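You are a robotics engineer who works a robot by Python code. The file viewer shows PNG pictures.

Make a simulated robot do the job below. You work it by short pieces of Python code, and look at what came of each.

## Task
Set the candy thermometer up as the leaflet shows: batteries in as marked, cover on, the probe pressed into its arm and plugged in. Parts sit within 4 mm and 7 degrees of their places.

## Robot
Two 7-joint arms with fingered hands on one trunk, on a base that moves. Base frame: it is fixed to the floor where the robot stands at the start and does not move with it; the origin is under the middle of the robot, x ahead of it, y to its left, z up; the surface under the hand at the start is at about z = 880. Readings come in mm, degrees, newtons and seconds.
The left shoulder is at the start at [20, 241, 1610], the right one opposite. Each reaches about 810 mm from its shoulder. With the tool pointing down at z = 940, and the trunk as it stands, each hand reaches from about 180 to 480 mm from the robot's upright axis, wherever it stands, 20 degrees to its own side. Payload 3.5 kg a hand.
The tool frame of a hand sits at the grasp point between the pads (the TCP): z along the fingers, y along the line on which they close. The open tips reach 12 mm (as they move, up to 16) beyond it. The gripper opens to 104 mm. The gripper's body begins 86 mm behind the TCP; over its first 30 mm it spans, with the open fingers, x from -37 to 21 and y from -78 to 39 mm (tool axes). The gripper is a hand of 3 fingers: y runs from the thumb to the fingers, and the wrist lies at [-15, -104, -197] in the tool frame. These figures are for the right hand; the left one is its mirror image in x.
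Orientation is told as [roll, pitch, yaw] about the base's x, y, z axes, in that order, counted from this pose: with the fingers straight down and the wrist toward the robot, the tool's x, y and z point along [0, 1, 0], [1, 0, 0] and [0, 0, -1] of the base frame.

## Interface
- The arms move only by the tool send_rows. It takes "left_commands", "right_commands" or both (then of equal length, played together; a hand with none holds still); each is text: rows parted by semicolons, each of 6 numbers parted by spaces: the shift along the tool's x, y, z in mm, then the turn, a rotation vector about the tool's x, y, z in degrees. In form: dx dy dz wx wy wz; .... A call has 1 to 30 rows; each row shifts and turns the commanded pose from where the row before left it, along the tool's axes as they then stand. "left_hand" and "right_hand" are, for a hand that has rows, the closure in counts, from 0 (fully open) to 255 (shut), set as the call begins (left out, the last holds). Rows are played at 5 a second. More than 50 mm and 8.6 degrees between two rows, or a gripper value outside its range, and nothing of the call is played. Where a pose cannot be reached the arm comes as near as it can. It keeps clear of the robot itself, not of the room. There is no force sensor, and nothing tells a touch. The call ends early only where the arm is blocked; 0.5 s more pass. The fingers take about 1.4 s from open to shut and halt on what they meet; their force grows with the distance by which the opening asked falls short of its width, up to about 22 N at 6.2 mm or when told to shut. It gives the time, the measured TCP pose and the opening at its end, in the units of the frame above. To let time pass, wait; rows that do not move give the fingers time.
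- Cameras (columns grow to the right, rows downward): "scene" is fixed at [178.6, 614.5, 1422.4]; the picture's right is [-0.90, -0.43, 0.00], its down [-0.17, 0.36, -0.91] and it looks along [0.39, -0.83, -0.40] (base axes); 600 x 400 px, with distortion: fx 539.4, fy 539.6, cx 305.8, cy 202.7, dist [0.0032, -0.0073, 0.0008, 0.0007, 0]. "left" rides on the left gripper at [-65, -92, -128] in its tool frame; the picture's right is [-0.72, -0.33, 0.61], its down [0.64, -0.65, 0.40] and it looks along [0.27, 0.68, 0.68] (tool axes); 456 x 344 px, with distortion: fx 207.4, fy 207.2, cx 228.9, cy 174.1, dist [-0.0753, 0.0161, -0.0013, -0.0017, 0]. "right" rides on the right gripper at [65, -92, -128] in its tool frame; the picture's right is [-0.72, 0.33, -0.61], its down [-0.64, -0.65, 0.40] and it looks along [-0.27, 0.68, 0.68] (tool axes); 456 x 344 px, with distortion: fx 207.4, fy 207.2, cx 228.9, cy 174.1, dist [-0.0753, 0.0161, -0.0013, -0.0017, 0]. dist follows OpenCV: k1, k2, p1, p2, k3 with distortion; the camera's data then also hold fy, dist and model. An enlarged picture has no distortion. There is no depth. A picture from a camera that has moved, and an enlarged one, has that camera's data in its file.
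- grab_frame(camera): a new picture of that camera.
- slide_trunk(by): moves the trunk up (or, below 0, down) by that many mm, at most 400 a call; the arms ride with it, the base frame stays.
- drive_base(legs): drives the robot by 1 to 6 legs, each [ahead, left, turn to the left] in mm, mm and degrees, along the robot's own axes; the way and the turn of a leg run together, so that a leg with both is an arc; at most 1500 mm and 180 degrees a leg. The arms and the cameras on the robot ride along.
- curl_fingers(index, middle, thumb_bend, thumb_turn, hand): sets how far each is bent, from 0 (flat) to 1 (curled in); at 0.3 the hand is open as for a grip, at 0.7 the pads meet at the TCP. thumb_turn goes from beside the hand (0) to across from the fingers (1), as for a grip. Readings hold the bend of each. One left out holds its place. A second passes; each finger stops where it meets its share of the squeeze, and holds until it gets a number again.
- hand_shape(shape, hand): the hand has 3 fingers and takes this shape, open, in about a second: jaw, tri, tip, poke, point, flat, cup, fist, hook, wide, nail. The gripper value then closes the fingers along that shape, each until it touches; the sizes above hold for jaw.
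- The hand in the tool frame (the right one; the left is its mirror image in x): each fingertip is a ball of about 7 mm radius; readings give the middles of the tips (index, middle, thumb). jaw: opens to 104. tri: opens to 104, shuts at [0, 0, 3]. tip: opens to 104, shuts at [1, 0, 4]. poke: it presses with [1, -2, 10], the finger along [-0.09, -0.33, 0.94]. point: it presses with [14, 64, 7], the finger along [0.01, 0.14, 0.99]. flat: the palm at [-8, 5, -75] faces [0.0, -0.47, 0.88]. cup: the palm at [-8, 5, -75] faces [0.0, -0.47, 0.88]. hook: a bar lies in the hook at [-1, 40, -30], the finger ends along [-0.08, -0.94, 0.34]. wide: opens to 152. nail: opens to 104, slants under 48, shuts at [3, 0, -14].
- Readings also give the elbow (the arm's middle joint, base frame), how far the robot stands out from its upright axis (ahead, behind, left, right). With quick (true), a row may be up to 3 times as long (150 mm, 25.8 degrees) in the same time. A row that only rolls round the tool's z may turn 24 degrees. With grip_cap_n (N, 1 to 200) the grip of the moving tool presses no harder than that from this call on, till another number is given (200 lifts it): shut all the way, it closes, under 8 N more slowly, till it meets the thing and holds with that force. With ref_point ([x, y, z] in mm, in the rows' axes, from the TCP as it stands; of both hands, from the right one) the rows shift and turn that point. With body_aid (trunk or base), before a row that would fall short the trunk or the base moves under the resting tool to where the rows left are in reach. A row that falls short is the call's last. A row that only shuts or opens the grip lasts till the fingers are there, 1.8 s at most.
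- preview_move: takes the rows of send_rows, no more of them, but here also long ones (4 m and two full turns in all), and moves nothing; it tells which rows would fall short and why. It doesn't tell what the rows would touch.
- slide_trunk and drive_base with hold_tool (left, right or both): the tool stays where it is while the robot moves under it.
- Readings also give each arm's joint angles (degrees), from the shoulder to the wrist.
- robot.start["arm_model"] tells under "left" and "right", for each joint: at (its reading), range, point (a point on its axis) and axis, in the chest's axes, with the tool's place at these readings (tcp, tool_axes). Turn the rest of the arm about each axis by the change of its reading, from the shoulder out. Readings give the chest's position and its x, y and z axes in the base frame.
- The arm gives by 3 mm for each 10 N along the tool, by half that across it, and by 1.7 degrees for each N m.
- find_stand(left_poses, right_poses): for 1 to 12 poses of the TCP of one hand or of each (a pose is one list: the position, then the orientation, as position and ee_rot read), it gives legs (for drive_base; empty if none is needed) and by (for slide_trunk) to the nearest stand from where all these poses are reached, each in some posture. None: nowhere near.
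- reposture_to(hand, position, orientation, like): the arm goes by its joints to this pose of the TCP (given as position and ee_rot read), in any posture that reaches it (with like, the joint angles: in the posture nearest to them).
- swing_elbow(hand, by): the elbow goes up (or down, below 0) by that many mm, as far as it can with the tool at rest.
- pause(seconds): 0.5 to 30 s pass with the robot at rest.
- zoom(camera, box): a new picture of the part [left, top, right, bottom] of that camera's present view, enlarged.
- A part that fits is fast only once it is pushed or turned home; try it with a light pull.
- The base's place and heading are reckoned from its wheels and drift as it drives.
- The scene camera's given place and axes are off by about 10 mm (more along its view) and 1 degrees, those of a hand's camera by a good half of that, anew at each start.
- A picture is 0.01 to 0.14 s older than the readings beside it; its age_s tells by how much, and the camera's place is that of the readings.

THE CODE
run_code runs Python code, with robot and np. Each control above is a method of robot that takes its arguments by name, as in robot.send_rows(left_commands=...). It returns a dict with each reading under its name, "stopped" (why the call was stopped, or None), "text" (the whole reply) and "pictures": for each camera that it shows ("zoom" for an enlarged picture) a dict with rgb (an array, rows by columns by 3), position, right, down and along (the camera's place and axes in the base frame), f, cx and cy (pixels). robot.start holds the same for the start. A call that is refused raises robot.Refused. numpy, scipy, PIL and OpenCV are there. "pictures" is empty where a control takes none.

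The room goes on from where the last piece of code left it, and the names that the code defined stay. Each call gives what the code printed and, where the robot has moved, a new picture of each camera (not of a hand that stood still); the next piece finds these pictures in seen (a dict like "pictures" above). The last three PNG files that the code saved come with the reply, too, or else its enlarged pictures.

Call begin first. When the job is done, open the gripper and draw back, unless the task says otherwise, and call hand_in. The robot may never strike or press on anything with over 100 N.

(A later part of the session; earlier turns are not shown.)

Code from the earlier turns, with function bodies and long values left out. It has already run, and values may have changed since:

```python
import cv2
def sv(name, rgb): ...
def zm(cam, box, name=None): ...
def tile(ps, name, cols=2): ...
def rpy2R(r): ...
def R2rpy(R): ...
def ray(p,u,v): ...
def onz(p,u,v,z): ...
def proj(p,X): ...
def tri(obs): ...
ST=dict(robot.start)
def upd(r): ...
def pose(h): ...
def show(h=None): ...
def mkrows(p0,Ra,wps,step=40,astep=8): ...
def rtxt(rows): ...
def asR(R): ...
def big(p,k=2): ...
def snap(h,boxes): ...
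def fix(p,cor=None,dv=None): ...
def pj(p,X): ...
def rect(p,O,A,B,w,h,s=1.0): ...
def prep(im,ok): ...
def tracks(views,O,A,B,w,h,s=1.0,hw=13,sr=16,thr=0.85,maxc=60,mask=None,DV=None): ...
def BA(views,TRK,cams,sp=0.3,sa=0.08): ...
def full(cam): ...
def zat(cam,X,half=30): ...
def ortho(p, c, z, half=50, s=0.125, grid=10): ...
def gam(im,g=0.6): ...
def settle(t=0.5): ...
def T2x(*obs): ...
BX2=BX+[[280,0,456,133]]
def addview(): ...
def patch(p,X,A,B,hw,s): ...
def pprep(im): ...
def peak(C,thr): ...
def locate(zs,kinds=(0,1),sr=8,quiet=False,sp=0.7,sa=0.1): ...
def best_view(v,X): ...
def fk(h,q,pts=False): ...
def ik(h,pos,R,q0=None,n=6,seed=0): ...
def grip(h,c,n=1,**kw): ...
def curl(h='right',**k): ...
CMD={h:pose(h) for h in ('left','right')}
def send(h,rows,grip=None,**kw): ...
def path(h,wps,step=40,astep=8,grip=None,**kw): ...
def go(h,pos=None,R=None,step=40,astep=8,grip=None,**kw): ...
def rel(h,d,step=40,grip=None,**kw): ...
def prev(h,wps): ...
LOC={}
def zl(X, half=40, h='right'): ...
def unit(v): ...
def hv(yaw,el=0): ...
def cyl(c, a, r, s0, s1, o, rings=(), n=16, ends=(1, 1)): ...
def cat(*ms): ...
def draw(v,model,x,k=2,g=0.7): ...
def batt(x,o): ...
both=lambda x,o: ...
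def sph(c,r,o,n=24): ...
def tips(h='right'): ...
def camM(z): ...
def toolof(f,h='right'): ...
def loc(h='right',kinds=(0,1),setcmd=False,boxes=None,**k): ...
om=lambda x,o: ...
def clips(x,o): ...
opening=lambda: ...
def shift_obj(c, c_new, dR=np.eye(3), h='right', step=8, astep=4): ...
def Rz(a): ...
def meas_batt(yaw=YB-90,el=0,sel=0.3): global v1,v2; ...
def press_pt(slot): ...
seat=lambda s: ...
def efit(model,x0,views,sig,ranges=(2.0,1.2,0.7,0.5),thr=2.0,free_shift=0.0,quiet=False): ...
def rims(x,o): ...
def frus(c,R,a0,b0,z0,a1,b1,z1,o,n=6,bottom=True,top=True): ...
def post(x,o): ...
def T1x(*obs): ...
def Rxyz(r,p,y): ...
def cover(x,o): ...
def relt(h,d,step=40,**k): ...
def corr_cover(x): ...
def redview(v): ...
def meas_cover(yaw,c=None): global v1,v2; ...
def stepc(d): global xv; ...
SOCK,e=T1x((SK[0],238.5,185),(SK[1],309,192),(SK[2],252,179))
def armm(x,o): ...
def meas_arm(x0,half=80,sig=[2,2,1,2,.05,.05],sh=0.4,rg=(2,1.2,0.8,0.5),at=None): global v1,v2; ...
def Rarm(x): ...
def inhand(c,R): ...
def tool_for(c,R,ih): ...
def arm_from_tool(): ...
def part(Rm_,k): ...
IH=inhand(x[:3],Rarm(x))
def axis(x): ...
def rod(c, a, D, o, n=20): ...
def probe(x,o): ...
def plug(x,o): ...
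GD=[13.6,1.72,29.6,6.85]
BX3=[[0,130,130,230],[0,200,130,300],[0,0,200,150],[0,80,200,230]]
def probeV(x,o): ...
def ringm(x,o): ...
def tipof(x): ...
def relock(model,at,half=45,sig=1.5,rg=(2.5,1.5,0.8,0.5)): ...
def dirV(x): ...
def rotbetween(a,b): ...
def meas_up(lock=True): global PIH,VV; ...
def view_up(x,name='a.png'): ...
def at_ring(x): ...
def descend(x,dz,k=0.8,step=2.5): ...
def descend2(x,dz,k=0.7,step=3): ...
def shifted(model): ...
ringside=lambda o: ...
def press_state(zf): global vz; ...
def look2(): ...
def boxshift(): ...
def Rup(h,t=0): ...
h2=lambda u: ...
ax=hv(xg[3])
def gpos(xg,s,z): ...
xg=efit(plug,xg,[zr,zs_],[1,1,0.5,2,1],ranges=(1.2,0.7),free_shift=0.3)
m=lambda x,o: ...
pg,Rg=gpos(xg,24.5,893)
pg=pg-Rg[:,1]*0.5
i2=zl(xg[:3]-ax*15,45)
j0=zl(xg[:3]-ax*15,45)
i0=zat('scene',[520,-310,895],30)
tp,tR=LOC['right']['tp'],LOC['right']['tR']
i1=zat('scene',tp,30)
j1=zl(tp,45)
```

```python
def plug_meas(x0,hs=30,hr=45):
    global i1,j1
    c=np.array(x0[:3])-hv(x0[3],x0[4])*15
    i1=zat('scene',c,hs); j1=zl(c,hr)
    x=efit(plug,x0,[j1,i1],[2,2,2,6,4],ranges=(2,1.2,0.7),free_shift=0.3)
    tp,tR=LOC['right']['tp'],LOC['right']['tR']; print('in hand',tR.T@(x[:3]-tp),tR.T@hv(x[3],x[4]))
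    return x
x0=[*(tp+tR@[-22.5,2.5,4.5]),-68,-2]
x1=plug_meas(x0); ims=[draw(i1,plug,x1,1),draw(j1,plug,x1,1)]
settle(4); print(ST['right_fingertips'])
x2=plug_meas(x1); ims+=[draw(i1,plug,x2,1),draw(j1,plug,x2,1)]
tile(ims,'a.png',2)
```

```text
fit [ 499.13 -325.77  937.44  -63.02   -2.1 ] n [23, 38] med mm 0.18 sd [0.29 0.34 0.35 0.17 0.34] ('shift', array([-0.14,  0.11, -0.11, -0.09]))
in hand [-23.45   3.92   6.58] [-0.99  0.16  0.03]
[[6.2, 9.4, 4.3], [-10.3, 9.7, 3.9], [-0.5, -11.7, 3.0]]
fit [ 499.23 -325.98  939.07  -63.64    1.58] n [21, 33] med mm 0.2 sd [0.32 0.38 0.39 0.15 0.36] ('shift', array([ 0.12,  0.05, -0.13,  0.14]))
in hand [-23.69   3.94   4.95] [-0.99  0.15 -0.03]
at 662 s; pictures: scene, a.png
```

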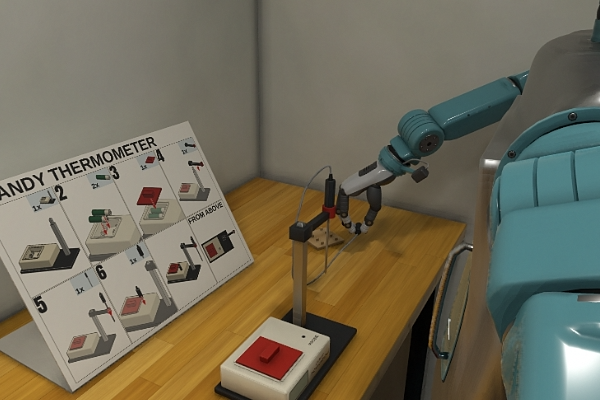

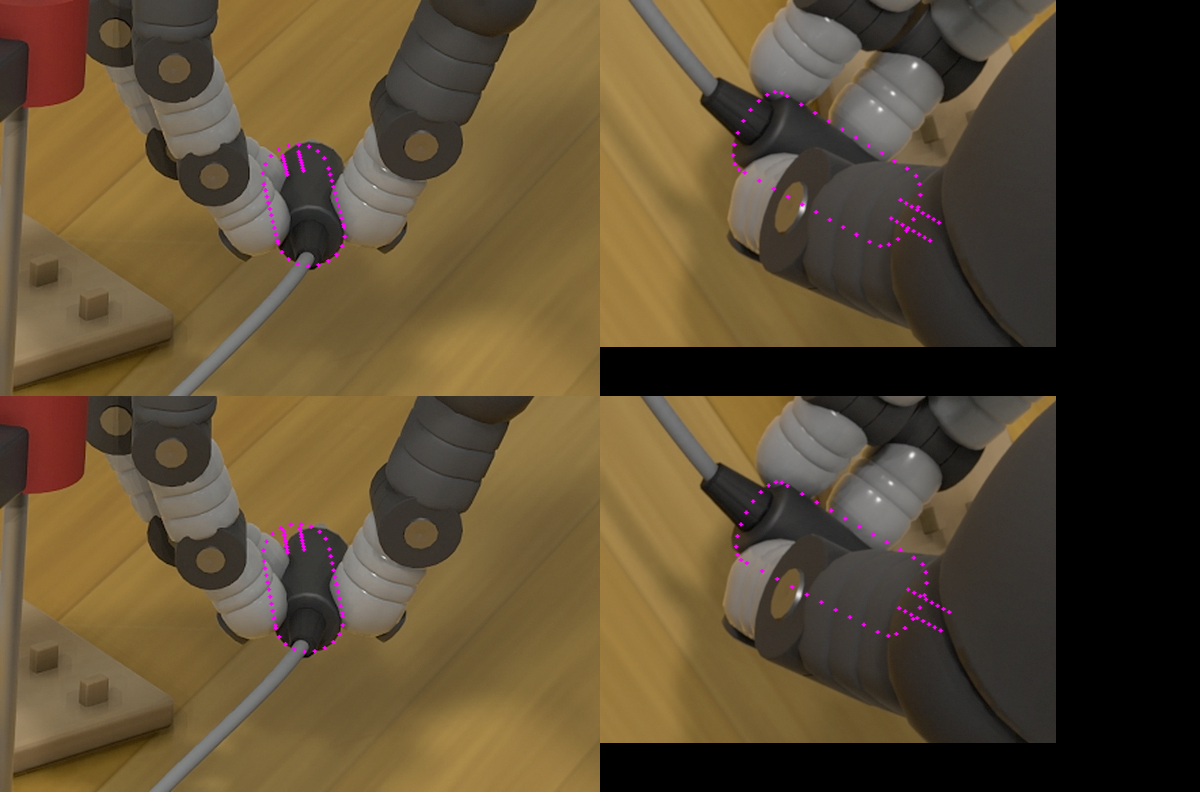

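```python
ims=[]
for k in range(6):
    settle(0.5); print(ST['right_fingertips'],ST['right_gripper_width']); ims.append(gam(zat('scene',tp,22)['rgb'],0.7))
tile(ims,'a.png',3)
```

```text
[[6.2, 9.4, 4.3], [-10.3, 9.7, 3.9], [-0.5, -11.7, 3.0]] 7.5
[[6.2, 9.4, 4.3], [-10.3, 9.7, 3.9], [-0.5, -11.7, 3.0]] 7.5
[[6.2, 9.4, 4.3], [-10.3, 9.7, 3.9], [-0.5, -11.7, 3.0]] 7.5
[[6.2, 9.4, 4.3], [-10.3, 9.7, 3.9], [-0.5, -11.7, 3.0]] 7.5
[[6.2, 9.4, 4.3], [-10.3, 9.7, 3.9], [-0.5, -11.7, 3.0]] 7.5
[[6.2, 9.4, 4.3], [-10.3, 9.7, 3.9], [-0.5, -11.7, 3.0]] 7.5
at 665 s; pictures: scene, a.png
```

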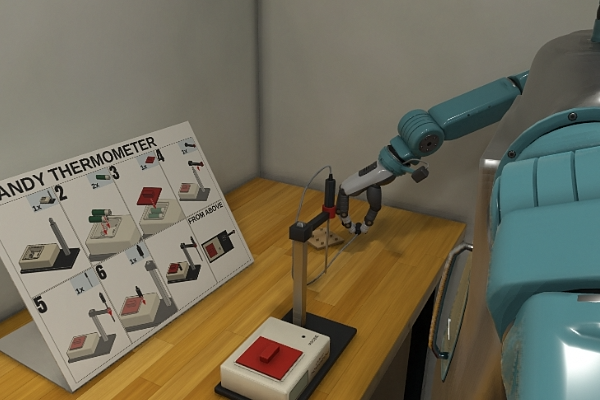

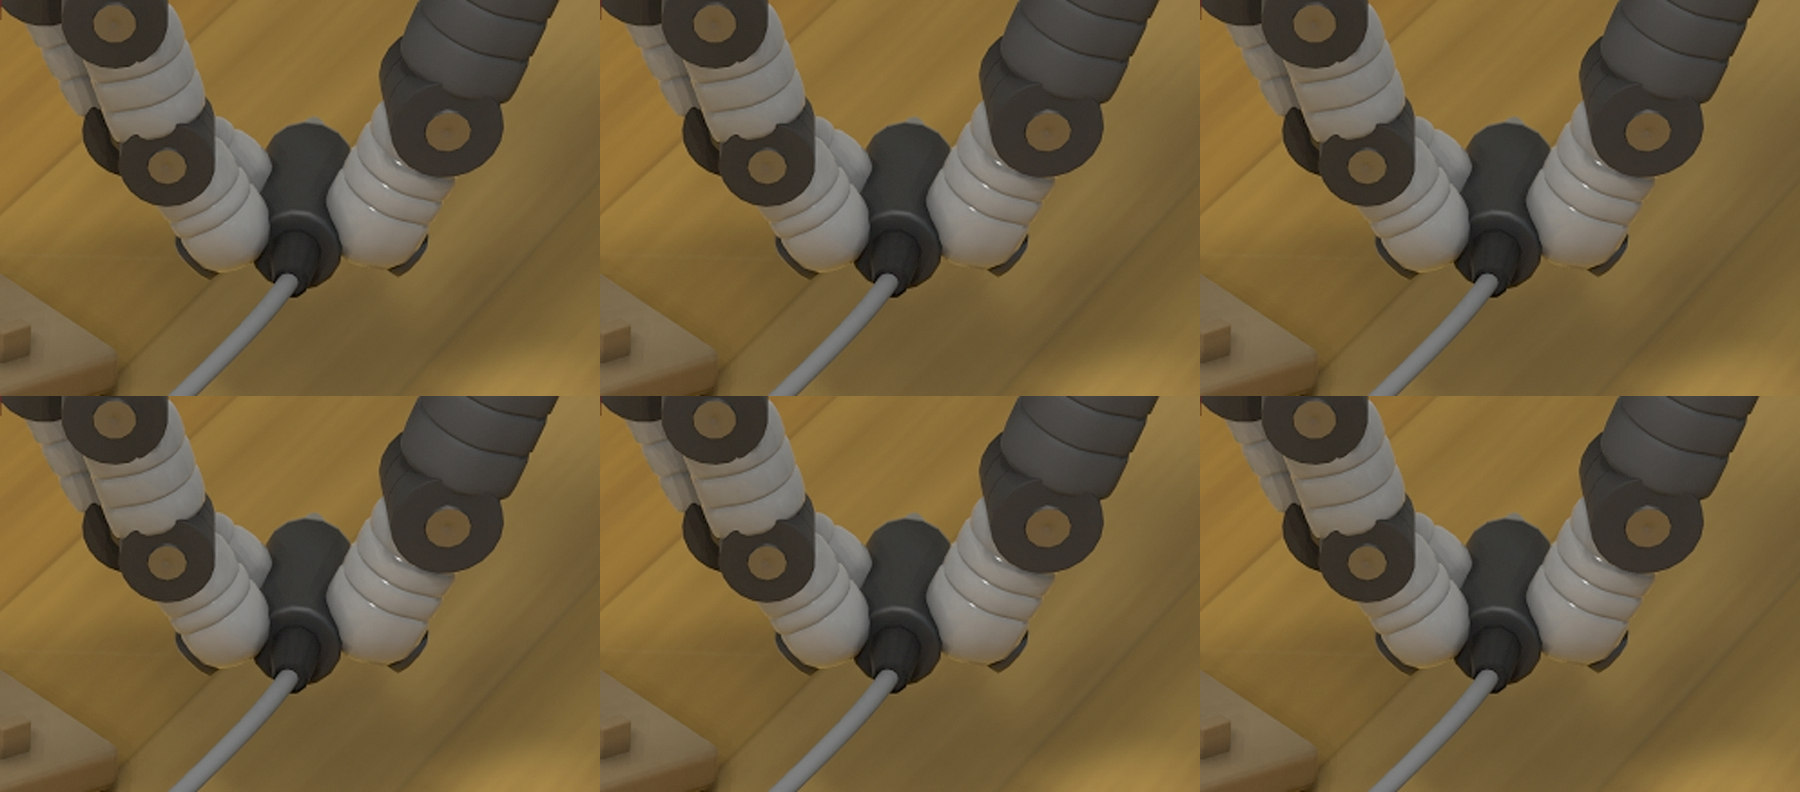

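```python
print(BX2,BX3)
rel('right',[0,0,40],step=15)
r=upd(robot.drive_base(legs=[[-85,0,0]],hold_tool='right')); print(r['stopped']); show('right'); show('left'); print({k:v for k,v in ST.items() if 'base' in k or 'chest' in k})
```

```text
[[0, 0, 200, 150], [130, 0, 330, 150], [0, 120, 200, 270], [0, 210, 180, 344], [100, 100, 260, 220], [280, 0, 456, 133]] [[0, 130, 130, 230], [0, 200, 130, 300], [0, 0, 200, 150], [0, 80, 200, 230]]
None
right [491.4, -302.4, 984.3] [-0.3, 0.2, 17.4] w 7.4 q [39.2, 70.4, -43.9, 107.8, 62.2, -52.7, 17.1] el [144.0, -466.2, 1199.5]
left [126.4, 421.1, 768.3] [0.0, 0.1, 30.1] w 103.7 q [-17.3, 72.5, -70.5, 121.8, -38.4, -70.5, 134.9] el [21.9, 569.5, 1173.6]
{'chest position': [36.5, 49.8, 1286.6], 'chest axes': [[0.9974, 0.0055, -0.0722], [-0.0056, 1.0, 0.0], [0.0722, 0.0004, 0.9974]]}
at 669 s; pictures: scene, right, left
```

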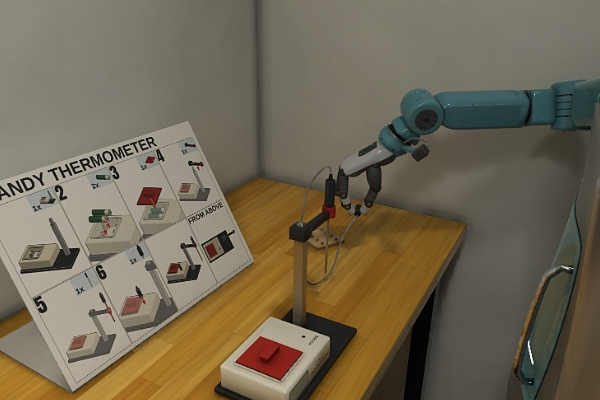

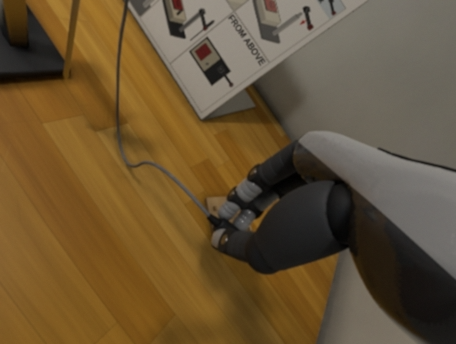

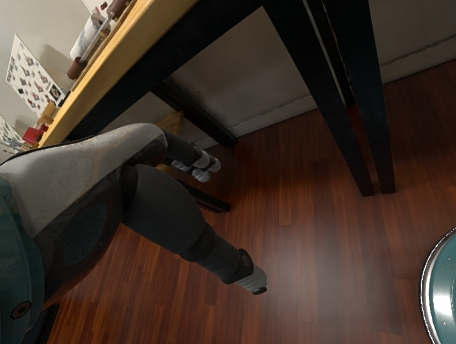

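```python
CMD['right']=pose('right'); CMD['left']=pose('left')
loc(setcmd=True,sp=3,sa=0.4,sr=12)
W1=[(np.array([470,-300,1020.]),Rup(107.7,45)),(np.array([450,-290,1020.]),Rup(100,0))]
W2=[(np.array([390,-230,1025.]),Rup(90,0)),(np.array([365,-130,1030.]),Rup(75,0)),(np.array([375,-30,1030.]),Rup(60,0)),(np.array([430,35,1010.]),Rup(55,0))]
ok=prev('right',W1+W2+[(SOCK+[0,0,20],Rup(55,0))])
if ok:
    path('right',W1,step=15,astep=5); settle(1); show('right'); print(ST['right_fingertips'])
    sv('a.png',big(zat('scene',[470,-200,1000],110),2))
```

```text
loc [ 490.62 -303.68  984.52] [-0.3   0.15 17.38] dv [-0.84 -0.15 -0.69] true-cmd [-0.78 -1.28  0.22] [ 0.01 -0.05 -0.02]
17 every row is in reach
right [449.6, -289.5, 1020.7] [90.0, 0.0, 10.2] w 6.1 q [17.0, 47.0, -8.5, 60.0, 141.9, -79.7, -13.7] el [132.7, -411.3, 1085.5]
[[4.7, 11.2, 3.8], [-12.0, 11.3, 4.6], [-1.3, -11.5, 2.6]]
at 675 s; pictures: scene, right, a.png
```

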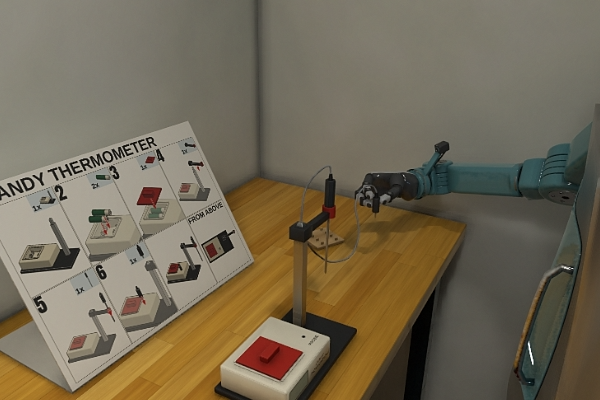

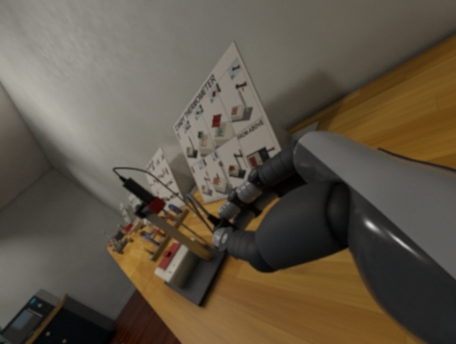

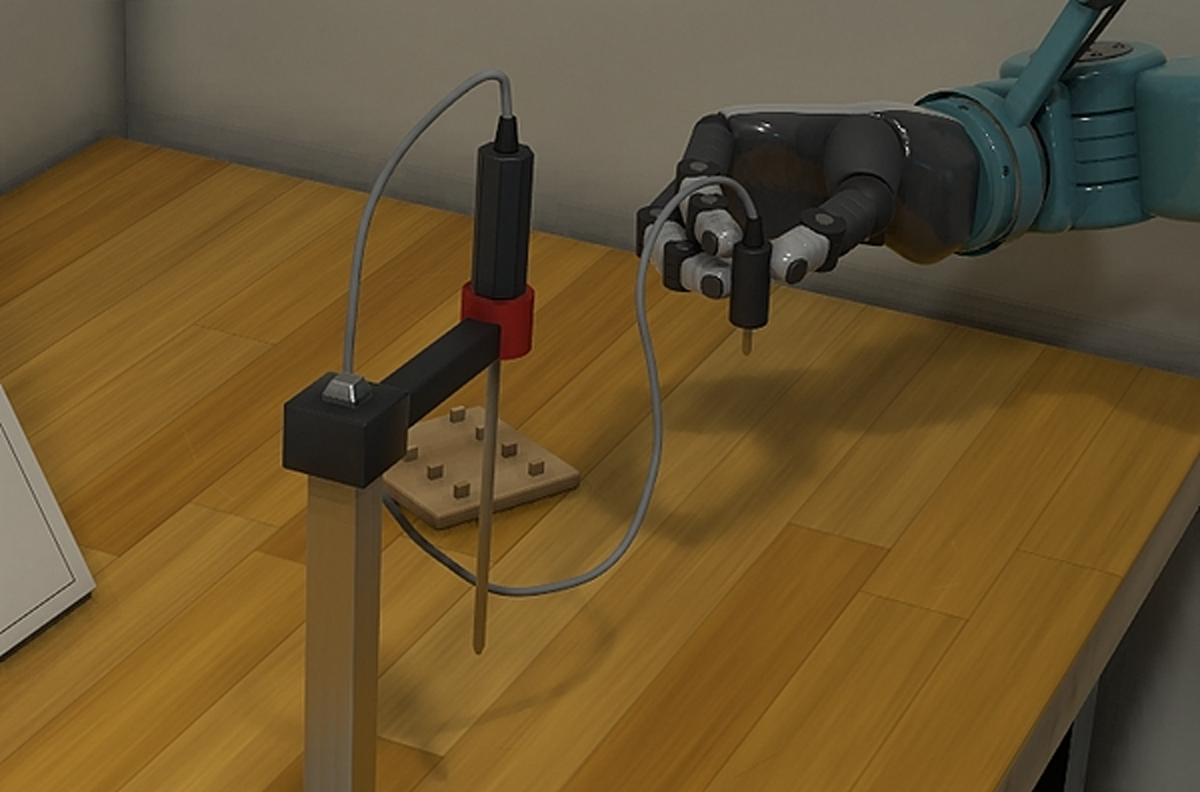

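```python
ims=[]
for w in W2[:2]:
    path('right',[w],step=12,astep=4); settle(1); show('right'); ims.append(zat('scene',[440,-120,1020],110))
tile(ims,'a.png',1); print(ST['right_fingertips'])
```

```text
right [390.5, -229.8, 1025.3] [89.9, -0.1, -0.1] w 5.9 q [-14.6, 42.7, 8.9, 96.2, 139.4, -55.3, -10.1] el [16.5, -398.2, 1071.8]
right [364.3, -131.4, 1030.0] [90.0, 0.1, -15.0] w 7.4 q [-29.0, 32.8, 2.3, 122.8, 126.6, -22.5, -8.8] el [-54.9, -357.6, 1058.6]
[[4.6, 9.8, 3.9], [-12.0, 11.3, 4.6], [-0.2, -10.6, 3.1]]
at 681 s; pictures: scene, right, a.png
```

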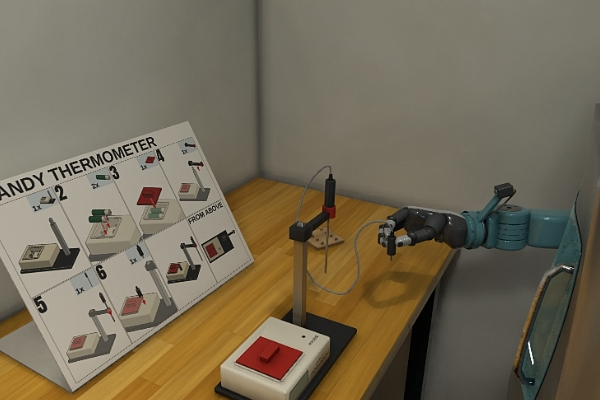

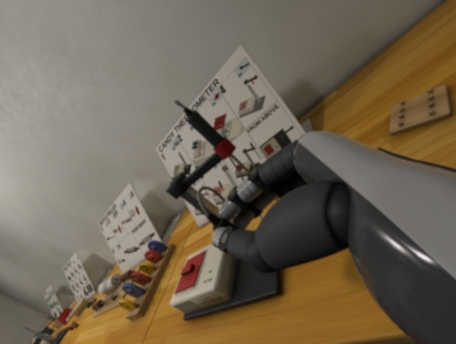

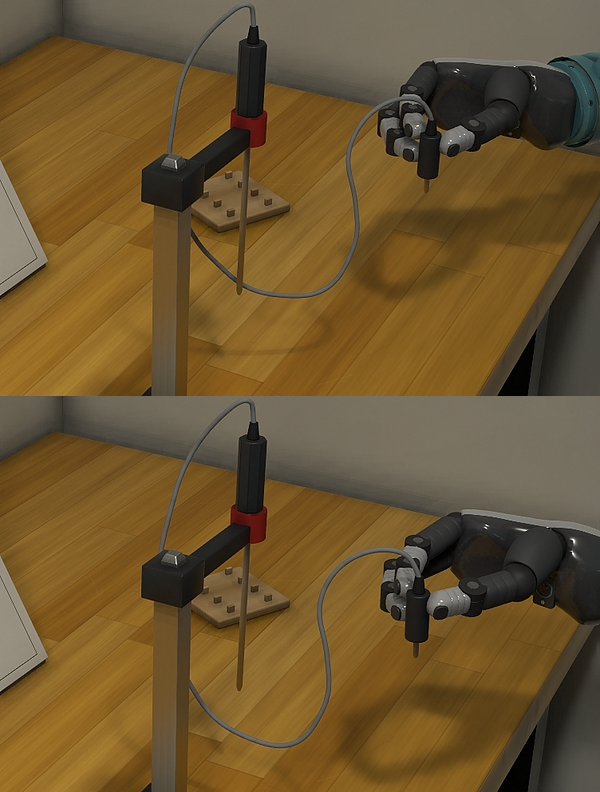

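```python
ims=[]
for w in W2[2:]:
    path('right',[w],step=12,astep=4); settle(1); show('right'); ims.append(zat('scene',[440,-30,1000],120))
tile(ims,'a.png',1); print(ST['right_fingertips'])
```

```text
right [374.8, -29.0, 1030.1] [90.1, 0.1, -29.9] w 6.6 q [-21.8, 25.8, -26.7, 128.9, 114.8, 14.0, -16.2] el [-42.0, -310.0, 1023.2]
right [429.8, 34.7, 1010.7] [90.0, 0.0, -34.8] w 6.6 q [-9.7, 11.7, -35.0, 115.0, 110.7, 20.2, -20.7] el [10.2, -234.0, 992.1]
[[6.2, 9.6, 4.4], [-11.4, 10.8, 3.4], [-0.2, -12.3, 2.4]]
at 688 s; pictures: scene, right, a.png
```

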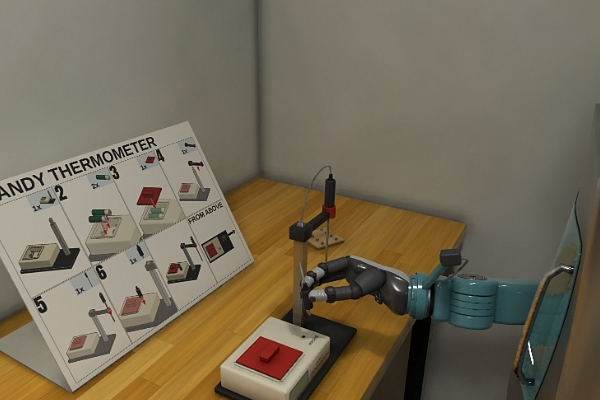

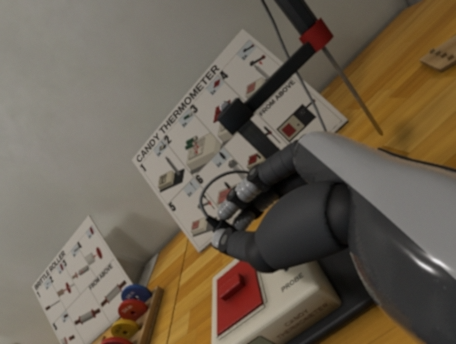

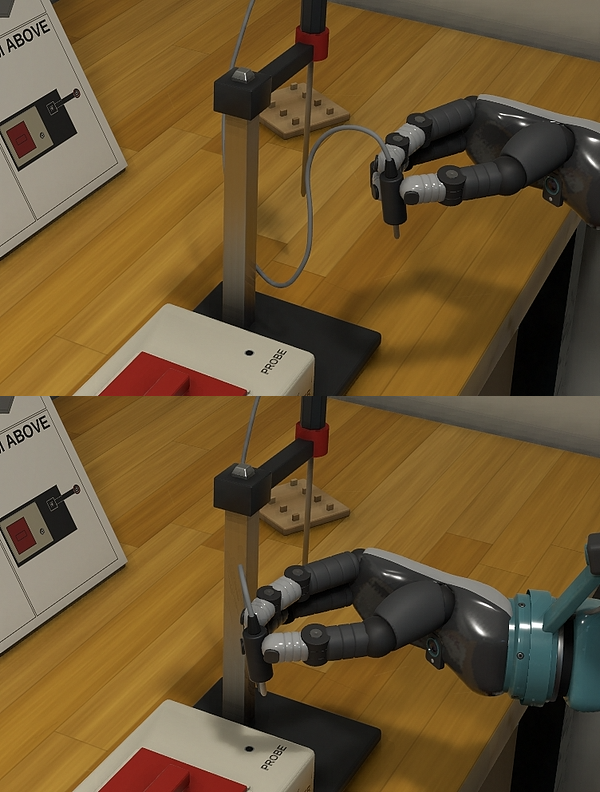

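```python
BX4=[[130,30,290,150],[230,20,380,133],[190,240,330,344],[100,130,220,220],[300,20,456,138]]
settle(2); print(ST['right_fingertips'])
loc(setcmd=True,boxes=BX4,sp=1.5,sa=0.2); tp,tR=LOC['right']['tp'],LOC['right']['tR']
i1=zat('scene',tp+[0,0,-12],36); j1=zl(tp,40)
def plugV(x,o): return rod(np.array(x[:3]),unit([np.tan(np.radians(x[3])),np.tan(np.radians(x[4])),-1]),GD,o,8)
x0=[*(tp+tR@[-23,1,4.5]),0,0]
sv('a.png',draw(i1,plugV,x0,2,0.55)); sv('b.png',draw(j1,plugV,x0,2,0.55)); print(x0)
```

```text
[[6.2, 9.6, 4.4], [-11.4, 10.8, 3.4], [-0.2, -12.3, 2.4]]
loc [ 429.77   37.65 1011.41] [ 90.    -0.05 -34.81] dv [-0.34  1.53  2.94] true-cmd [-0.23  2.65  1.41] [-0.03 -0.04  0.19]
[np.float64(433.1730624716435), np.float64(40.7661409311723), np.float64(988.4148290975522), 0, 0]
at 690 s; pictures: scene, a.png, b.png
```

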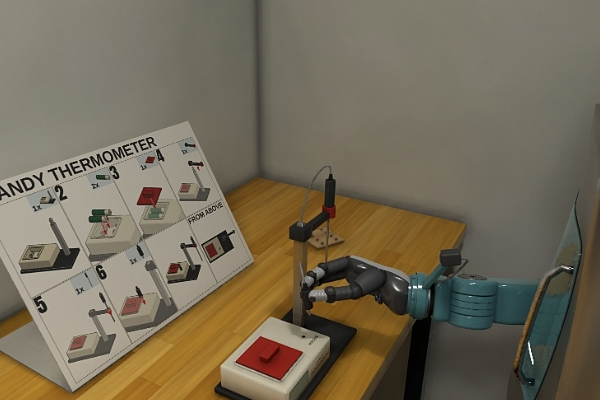

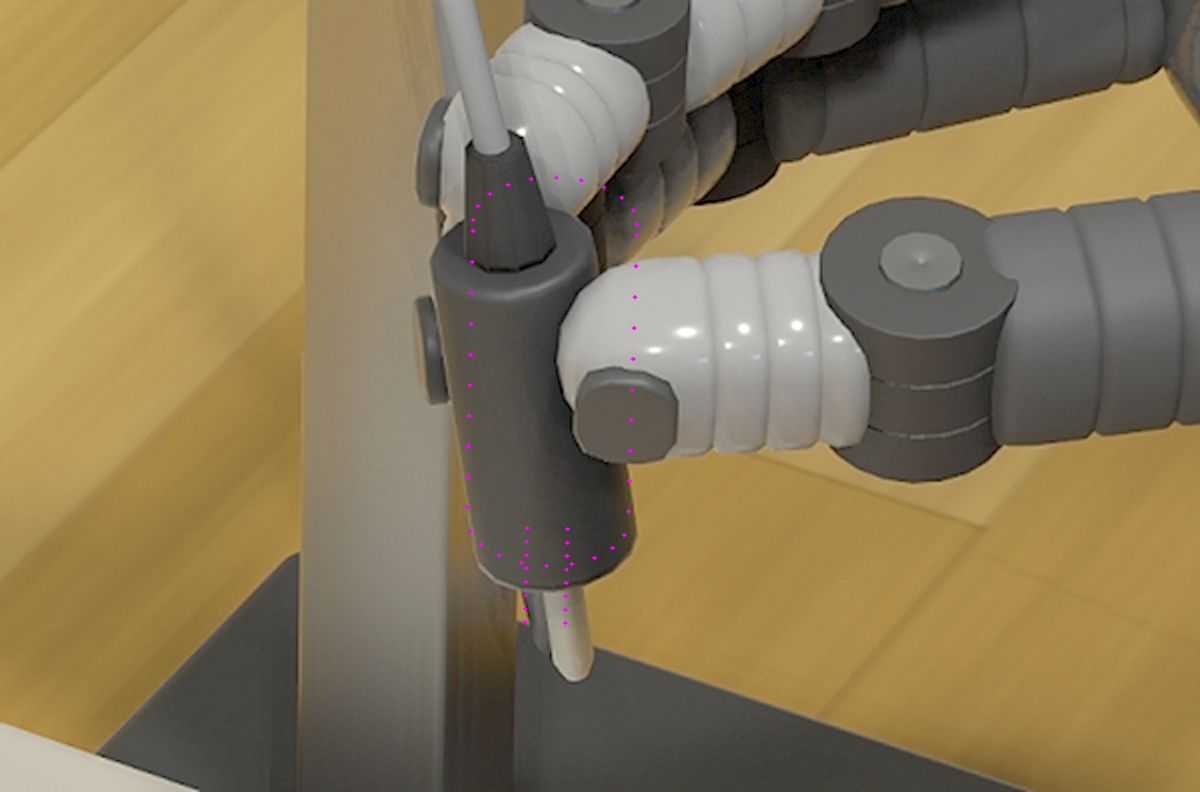

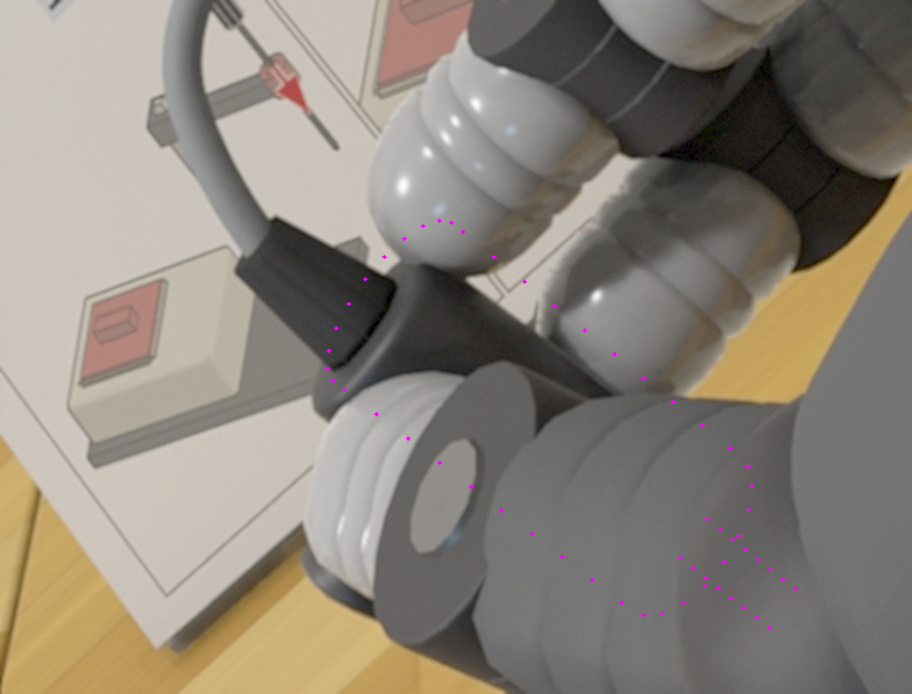

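```python
Bt,e=T2x((i1,495,152),(j1,256,246)); print('boot top',Bt,e,tR.T@(Bt-tp))
def cone(c,a,r0,r1,s0,s1,o,n=6):
    d=o-c; d=d-a*(d@a); e1=unit(d); e2=np.cross(a,e1); P=[];T=[]
    for sg in (1,-1):
        for f in np.linspace(0.1,0.9,n): P.append(c+a*(s0+f*(s1-s0))+sg*e2*(r0+f*(r1-r0))); T.append(unit(a*(s1-s0)+sg*e2*(r1-r0)))
    return np.array(P),np.array(T),np.ones(len(P),bool)
def tipcap(c,a,r,o,n=7):
    d=unit(o-c); e1=unit(a-d*(a@d)); e2=np.cross(d,e1); t=np.linspace(-1.1,1.1,n)[:,None]
    return c+r*(np.cos(t)*e1+np.sin(t)*e2),-np.sin(t)*e1+np.cos(t)*e2,np.ones(n,bool)
def plugF(c,a,D,o):
    # D: pin len, pin r, body len, body r, boot len, boot r0, boot r1
    return cat(cyl(c,a,D[1],5.5,D[0]-1,o,n=6,ends=(0,0)),tipcap(c+a*(D[0]-D[1]),a,D[1],o),cyl(c,a,D[3],-D[2],0,o,n=12),cone(c,-a,D[5],D[6],D[2],D[2]+D[4],o),cyl(c,a,D[6],-D[2]-D[4],-D[2]-D[4]+2,o,n=1,ends=(1,0)))
# sizes from the free view of the lying plug
m=lambda x,o: plugF(np.array(x[:3]),hv(x[3],x[4]),x[5:],o)
D0=[13.6,1.72,29.6,6.85,10,3.8,2.4]
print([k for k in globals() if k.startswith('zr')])
def av(x): return unit([np.tan(np.radians(x[3])),np.tan(np.radians(x[4])),-1])
# axis through the boot top and the tip ray
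o_,d_=ray(i1,h2(574),h2(662)); L=29.6+10+13.6-1.72; b=(Bt-o_)@d_; disc=L*L-np.sum((Bt-o_-b*d_)**2); Tc=o_+d_*(b+np.sqrt(disc)); a0=unit(Tc-Bt); print(Tc,a0,tR.T@a0)
x0=[*(Bt+a0*39.6),*np.degrees(np.arctan(a0[:2]/-a0[2]))]
plugW=lambda x,o: plugF(np.array(x[:3]),av(x),x[5:] if len(x)>5 else D0,o)
sv('a.png',draw(i1,plugW,x0,2,0.55)); sv('b.png',draw(j1,plugW,x0,2,0.55)); print(np.round(x0,2))
```

```text
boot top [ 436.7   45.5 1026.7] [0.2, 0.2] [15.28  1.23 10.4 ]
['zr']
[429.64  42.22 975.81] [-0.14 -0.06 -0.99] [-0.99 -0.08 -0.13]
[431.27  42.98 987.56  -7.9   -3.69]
at 690 s; pictures: a.png, b.png
```

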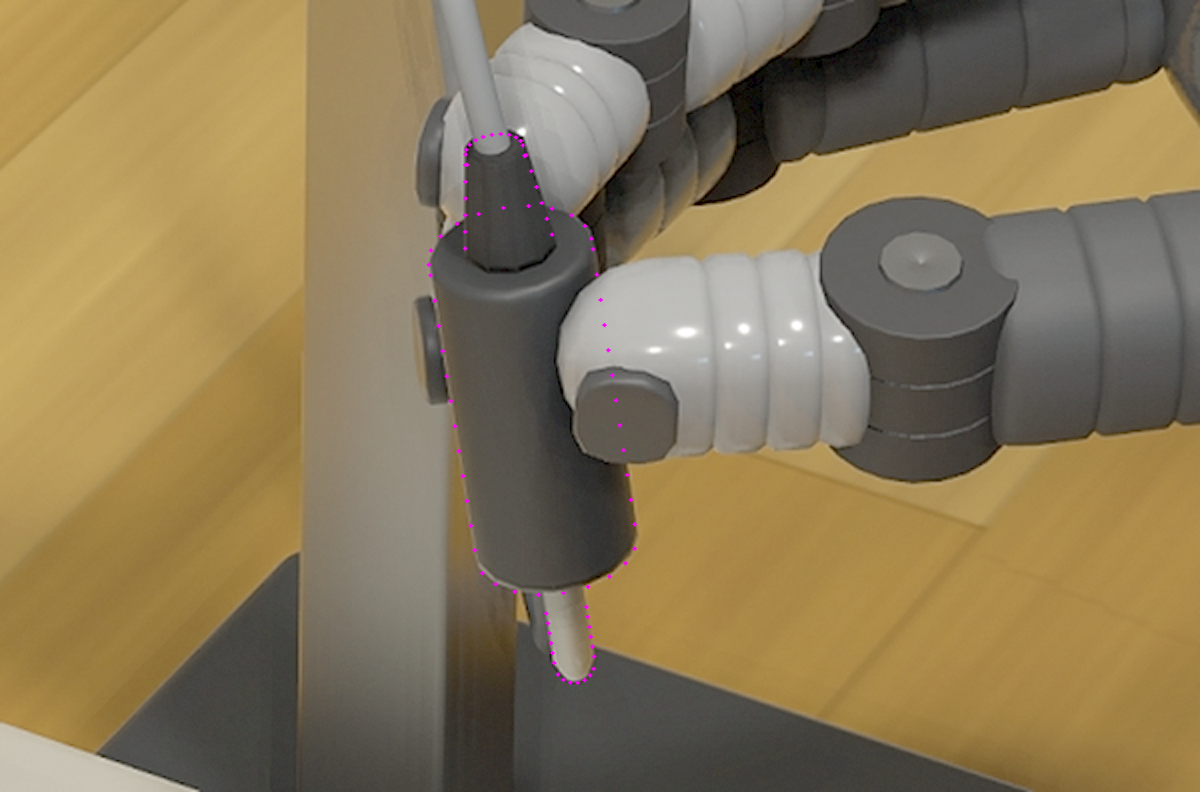

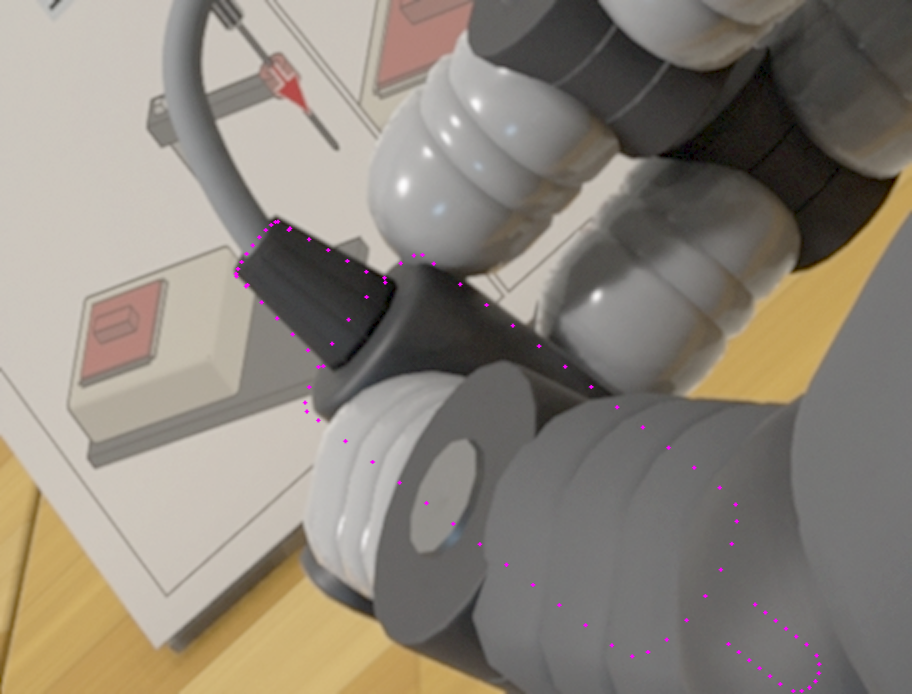

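```python
def thumbmask(v,tp,tR,grow=1.0):
    F=np.array(ST['right_fingertips'][2])+[0,1.2,0]; H,W=v['rgb'].shape[:2]; m=np.zeros((H,W),np.uint8)
    for t in np.linspace(0,60,25):
        c=tp+tR@(F+t*unit([0,-0.55,-0.83])); u=pj(v,c)[0]; r=(8+grow+min(t,20)*0.08)*v['f']/((c-v['position'])@v['along'])
        cv2.circle(m,(int(u[0]),int(u[1])),int(r),1,-1)
    return m>0
def pm(ih=None,rg=(1.5,0.9,0.6),sig=[1.5,1.5,1.5,4,4],hs=34,doloc=True):
    global i1,j1,xW,IH
    if doloc: loc(boxes=BX4,sp=1.5,sa=0.2)
    tp,tR=LOC['right']['tp'],LOC['right']['tR']; ih=IH if ih is None else ih
    c=tp+tR@ih[0]; a=tR@ih[1]; x0=[*c,*np.degrees(np.arctan(a[:2]/-a[2]))]
    i1=zat('scene',c-a*8,hs); j1=zl(tp,40)
    for v in (i1,j1): v['mask']=thumbmask(v,tp,tR)
    xW=efit(plugW,x0,[i1,j1],sig,ranges=rg,thr=1.5,free_shift=0.2)
    a=av(xW); IH=(tR.T@(xW[:3]-tp),tR.T@a); tip=xW[:3]+a*D0[0]
    print('in hand',IH[0],IH[1].round(3),'tip-SOCK',tip-SOCK,ST['right_fingertips'])
    return tip,a
IH=(tR.T@(np.array(x0[:3])-tp),tR.T@a0)
tip,a=pm(doloc=False)
dR=rotbetween(a,np.array([0,0,-1.]))
dR=dR if np.shape(dR)==(3,3) else dR.as_matrix()
shift_obj(tip,SOCK+[0,0,14],dR,step=7,astep=2); settle(1.5)
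tip,a=pm()
sv('a.png',draw(i1,plugW,xW,2,0.55)); sv('b.png',draw(j1,plugW,xW,2,0.55))
```

```text
fit [431.56  42.47 987.64  -7.49  -4.12] n [75, 43] med mm 0.11 sd [0.2  0.19 0.18 0.11 0.15] ('shift', array([-0.05,  0.02,  0.06, -0.04]))
in hand [-23.78  -1.3    4.98] [-0.99 -0.07 -0.13] tip-SOCK [-9.91  2.8  43.19] [[6.2, 9.6, 4.4], [-11.4, 10.8, 3.4], [-0.2, -12.3, 2.4]]
loc [434.76  32.02 981.66] [ 97.69  -3.57 -35.2 ] dv [-0.54  0.24  2.2 ] true-cmd [-0.1  -0.18  0.13] [ 0.19  0.19 -0.12]
fit [439.44  38.71 958.84  -0.49   0.39] n [75, 43] med mm 0.11 sd [0.2  0.19 0.17 0.1  0.16] ('shift', array([-0.08, -0.02,  0.07, -0.  ]))
in hand [-23.66  -1.45   5.04] [-0.99 -0.07 -0.13] tip-SOCK [-0.37  0.1  14.24] [[6.2, 9.6, 4.4], [-11.4, 10.8, 3.4], [-0.2, -12.3, 2.4]]
at 694 s; pictures: scene, right, a.png, b.png
```

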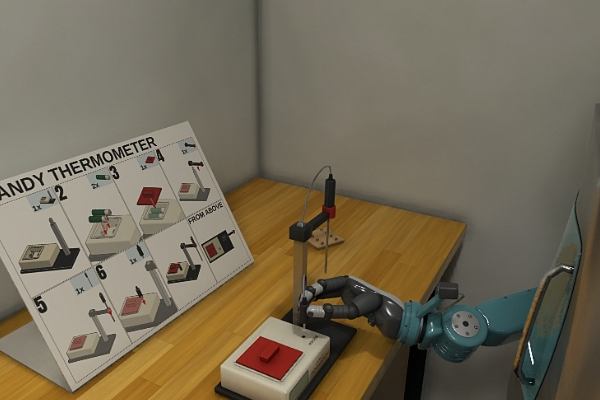

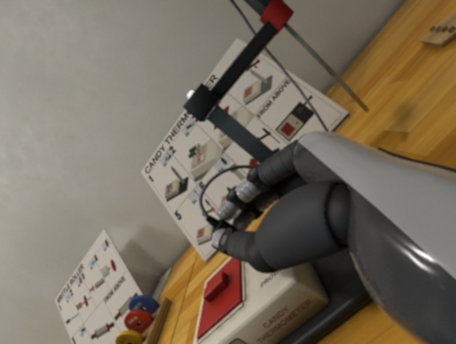

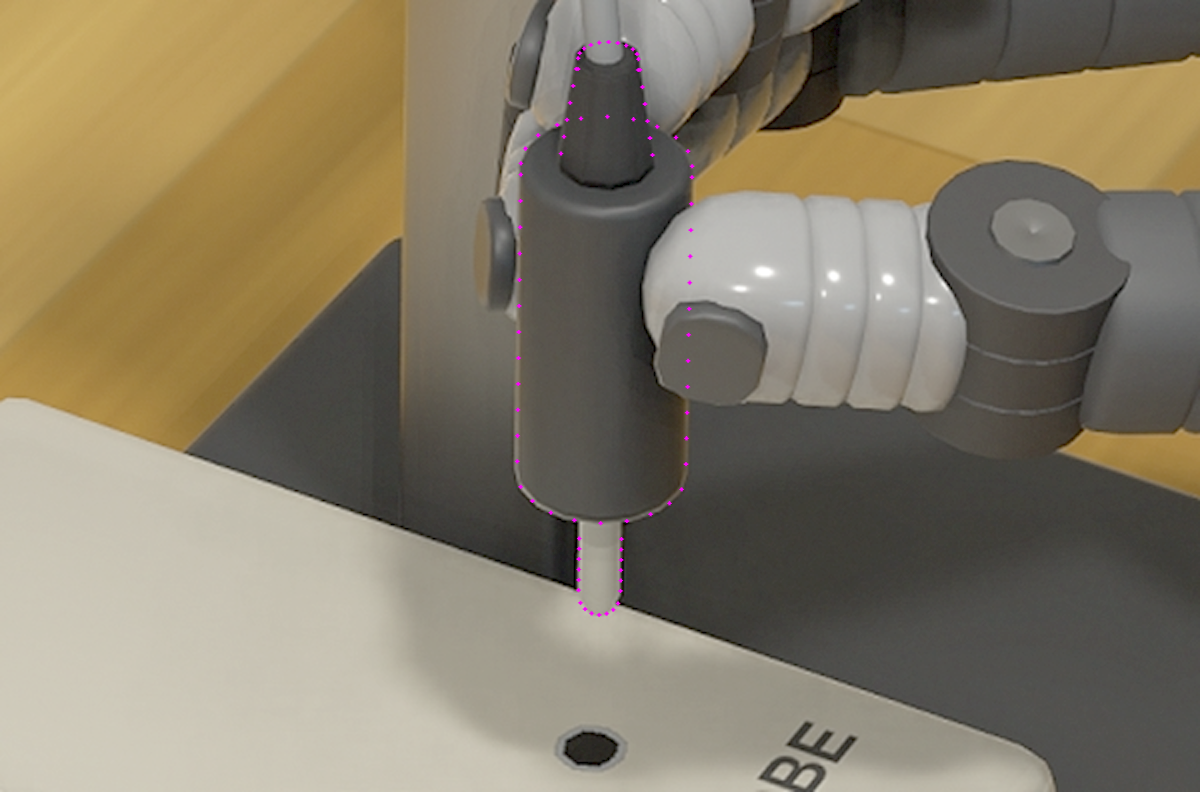

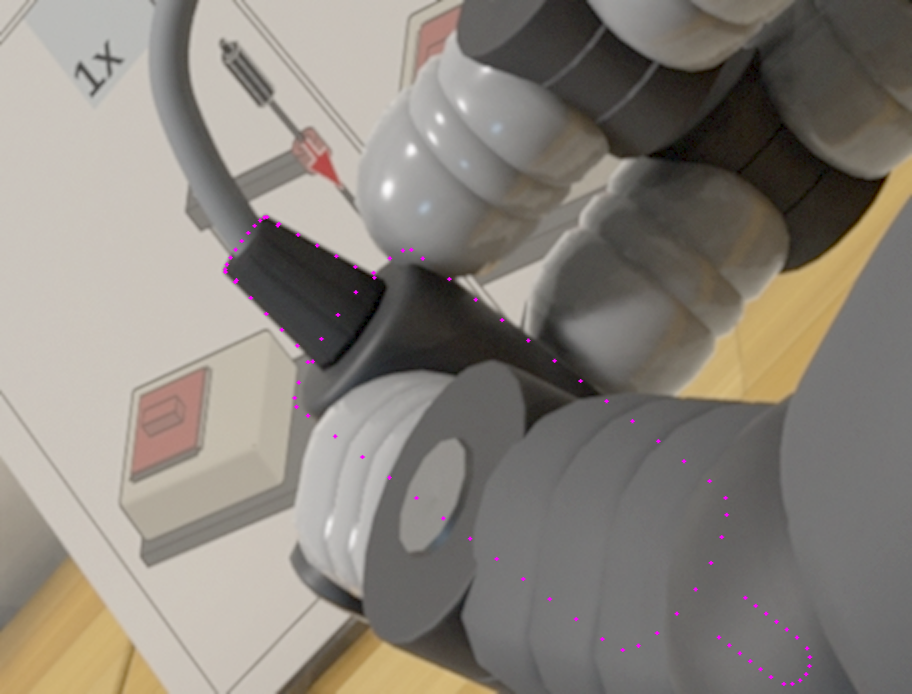

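```python
Hs=onz(i1,h2(591),h2(747.5),SOCK[2]); print('hole seen at',Hs,'SOCK',SOCK)
shift_obj(tip,Hs+[0,0,2],step=4); settle(0.8)
tip,a=pm(); show('right')
sv('a.png',draw(i1,plugW,xW,2,0.7)); sv('b.png',big(zat('scene',SOCK+[0,0,5],20),2))
```

```text
hole seen at [439.91  38.47 931.  ] SOCK [439.7  38.7 931. ]
loc [435.81  31.24 969.11] [ 97.68  -3.56 -35.18] dv [-0.87  1.62  3.18] true-cmd [ 0.36 -0.63 -0.19] [ 0.19  0.21 -0.11]
fit [440.57  37.78 946.2   -0.52   0.12] n [75, 44] med mm 0.12 sd [0.2  0.19 0.17 0.1  0.15] ('shift', array([-0.07, -0.05,  0.08,  0.03]))
in hand [-23.75  -1.3    4.96] [-0.99 -0.07 -0.14] tip-SOCK [ 0.75 -0.89  1.6 ] [[6.2, 9.6, 4.4], [-11.4, 10.8, 3.4], [-0.2, -12.3, 2.4]]
right [434.6, 30.3, 967.5] [97.5, -3.6, -35.1] w 6.6 q [-1.9, 16.9, -43.8, 97.4, 66.5, 31.8, 33.3] el [48.5, -258.3, 991.4]
at 696 s; pictures: scene, right, a.png, b.png
```

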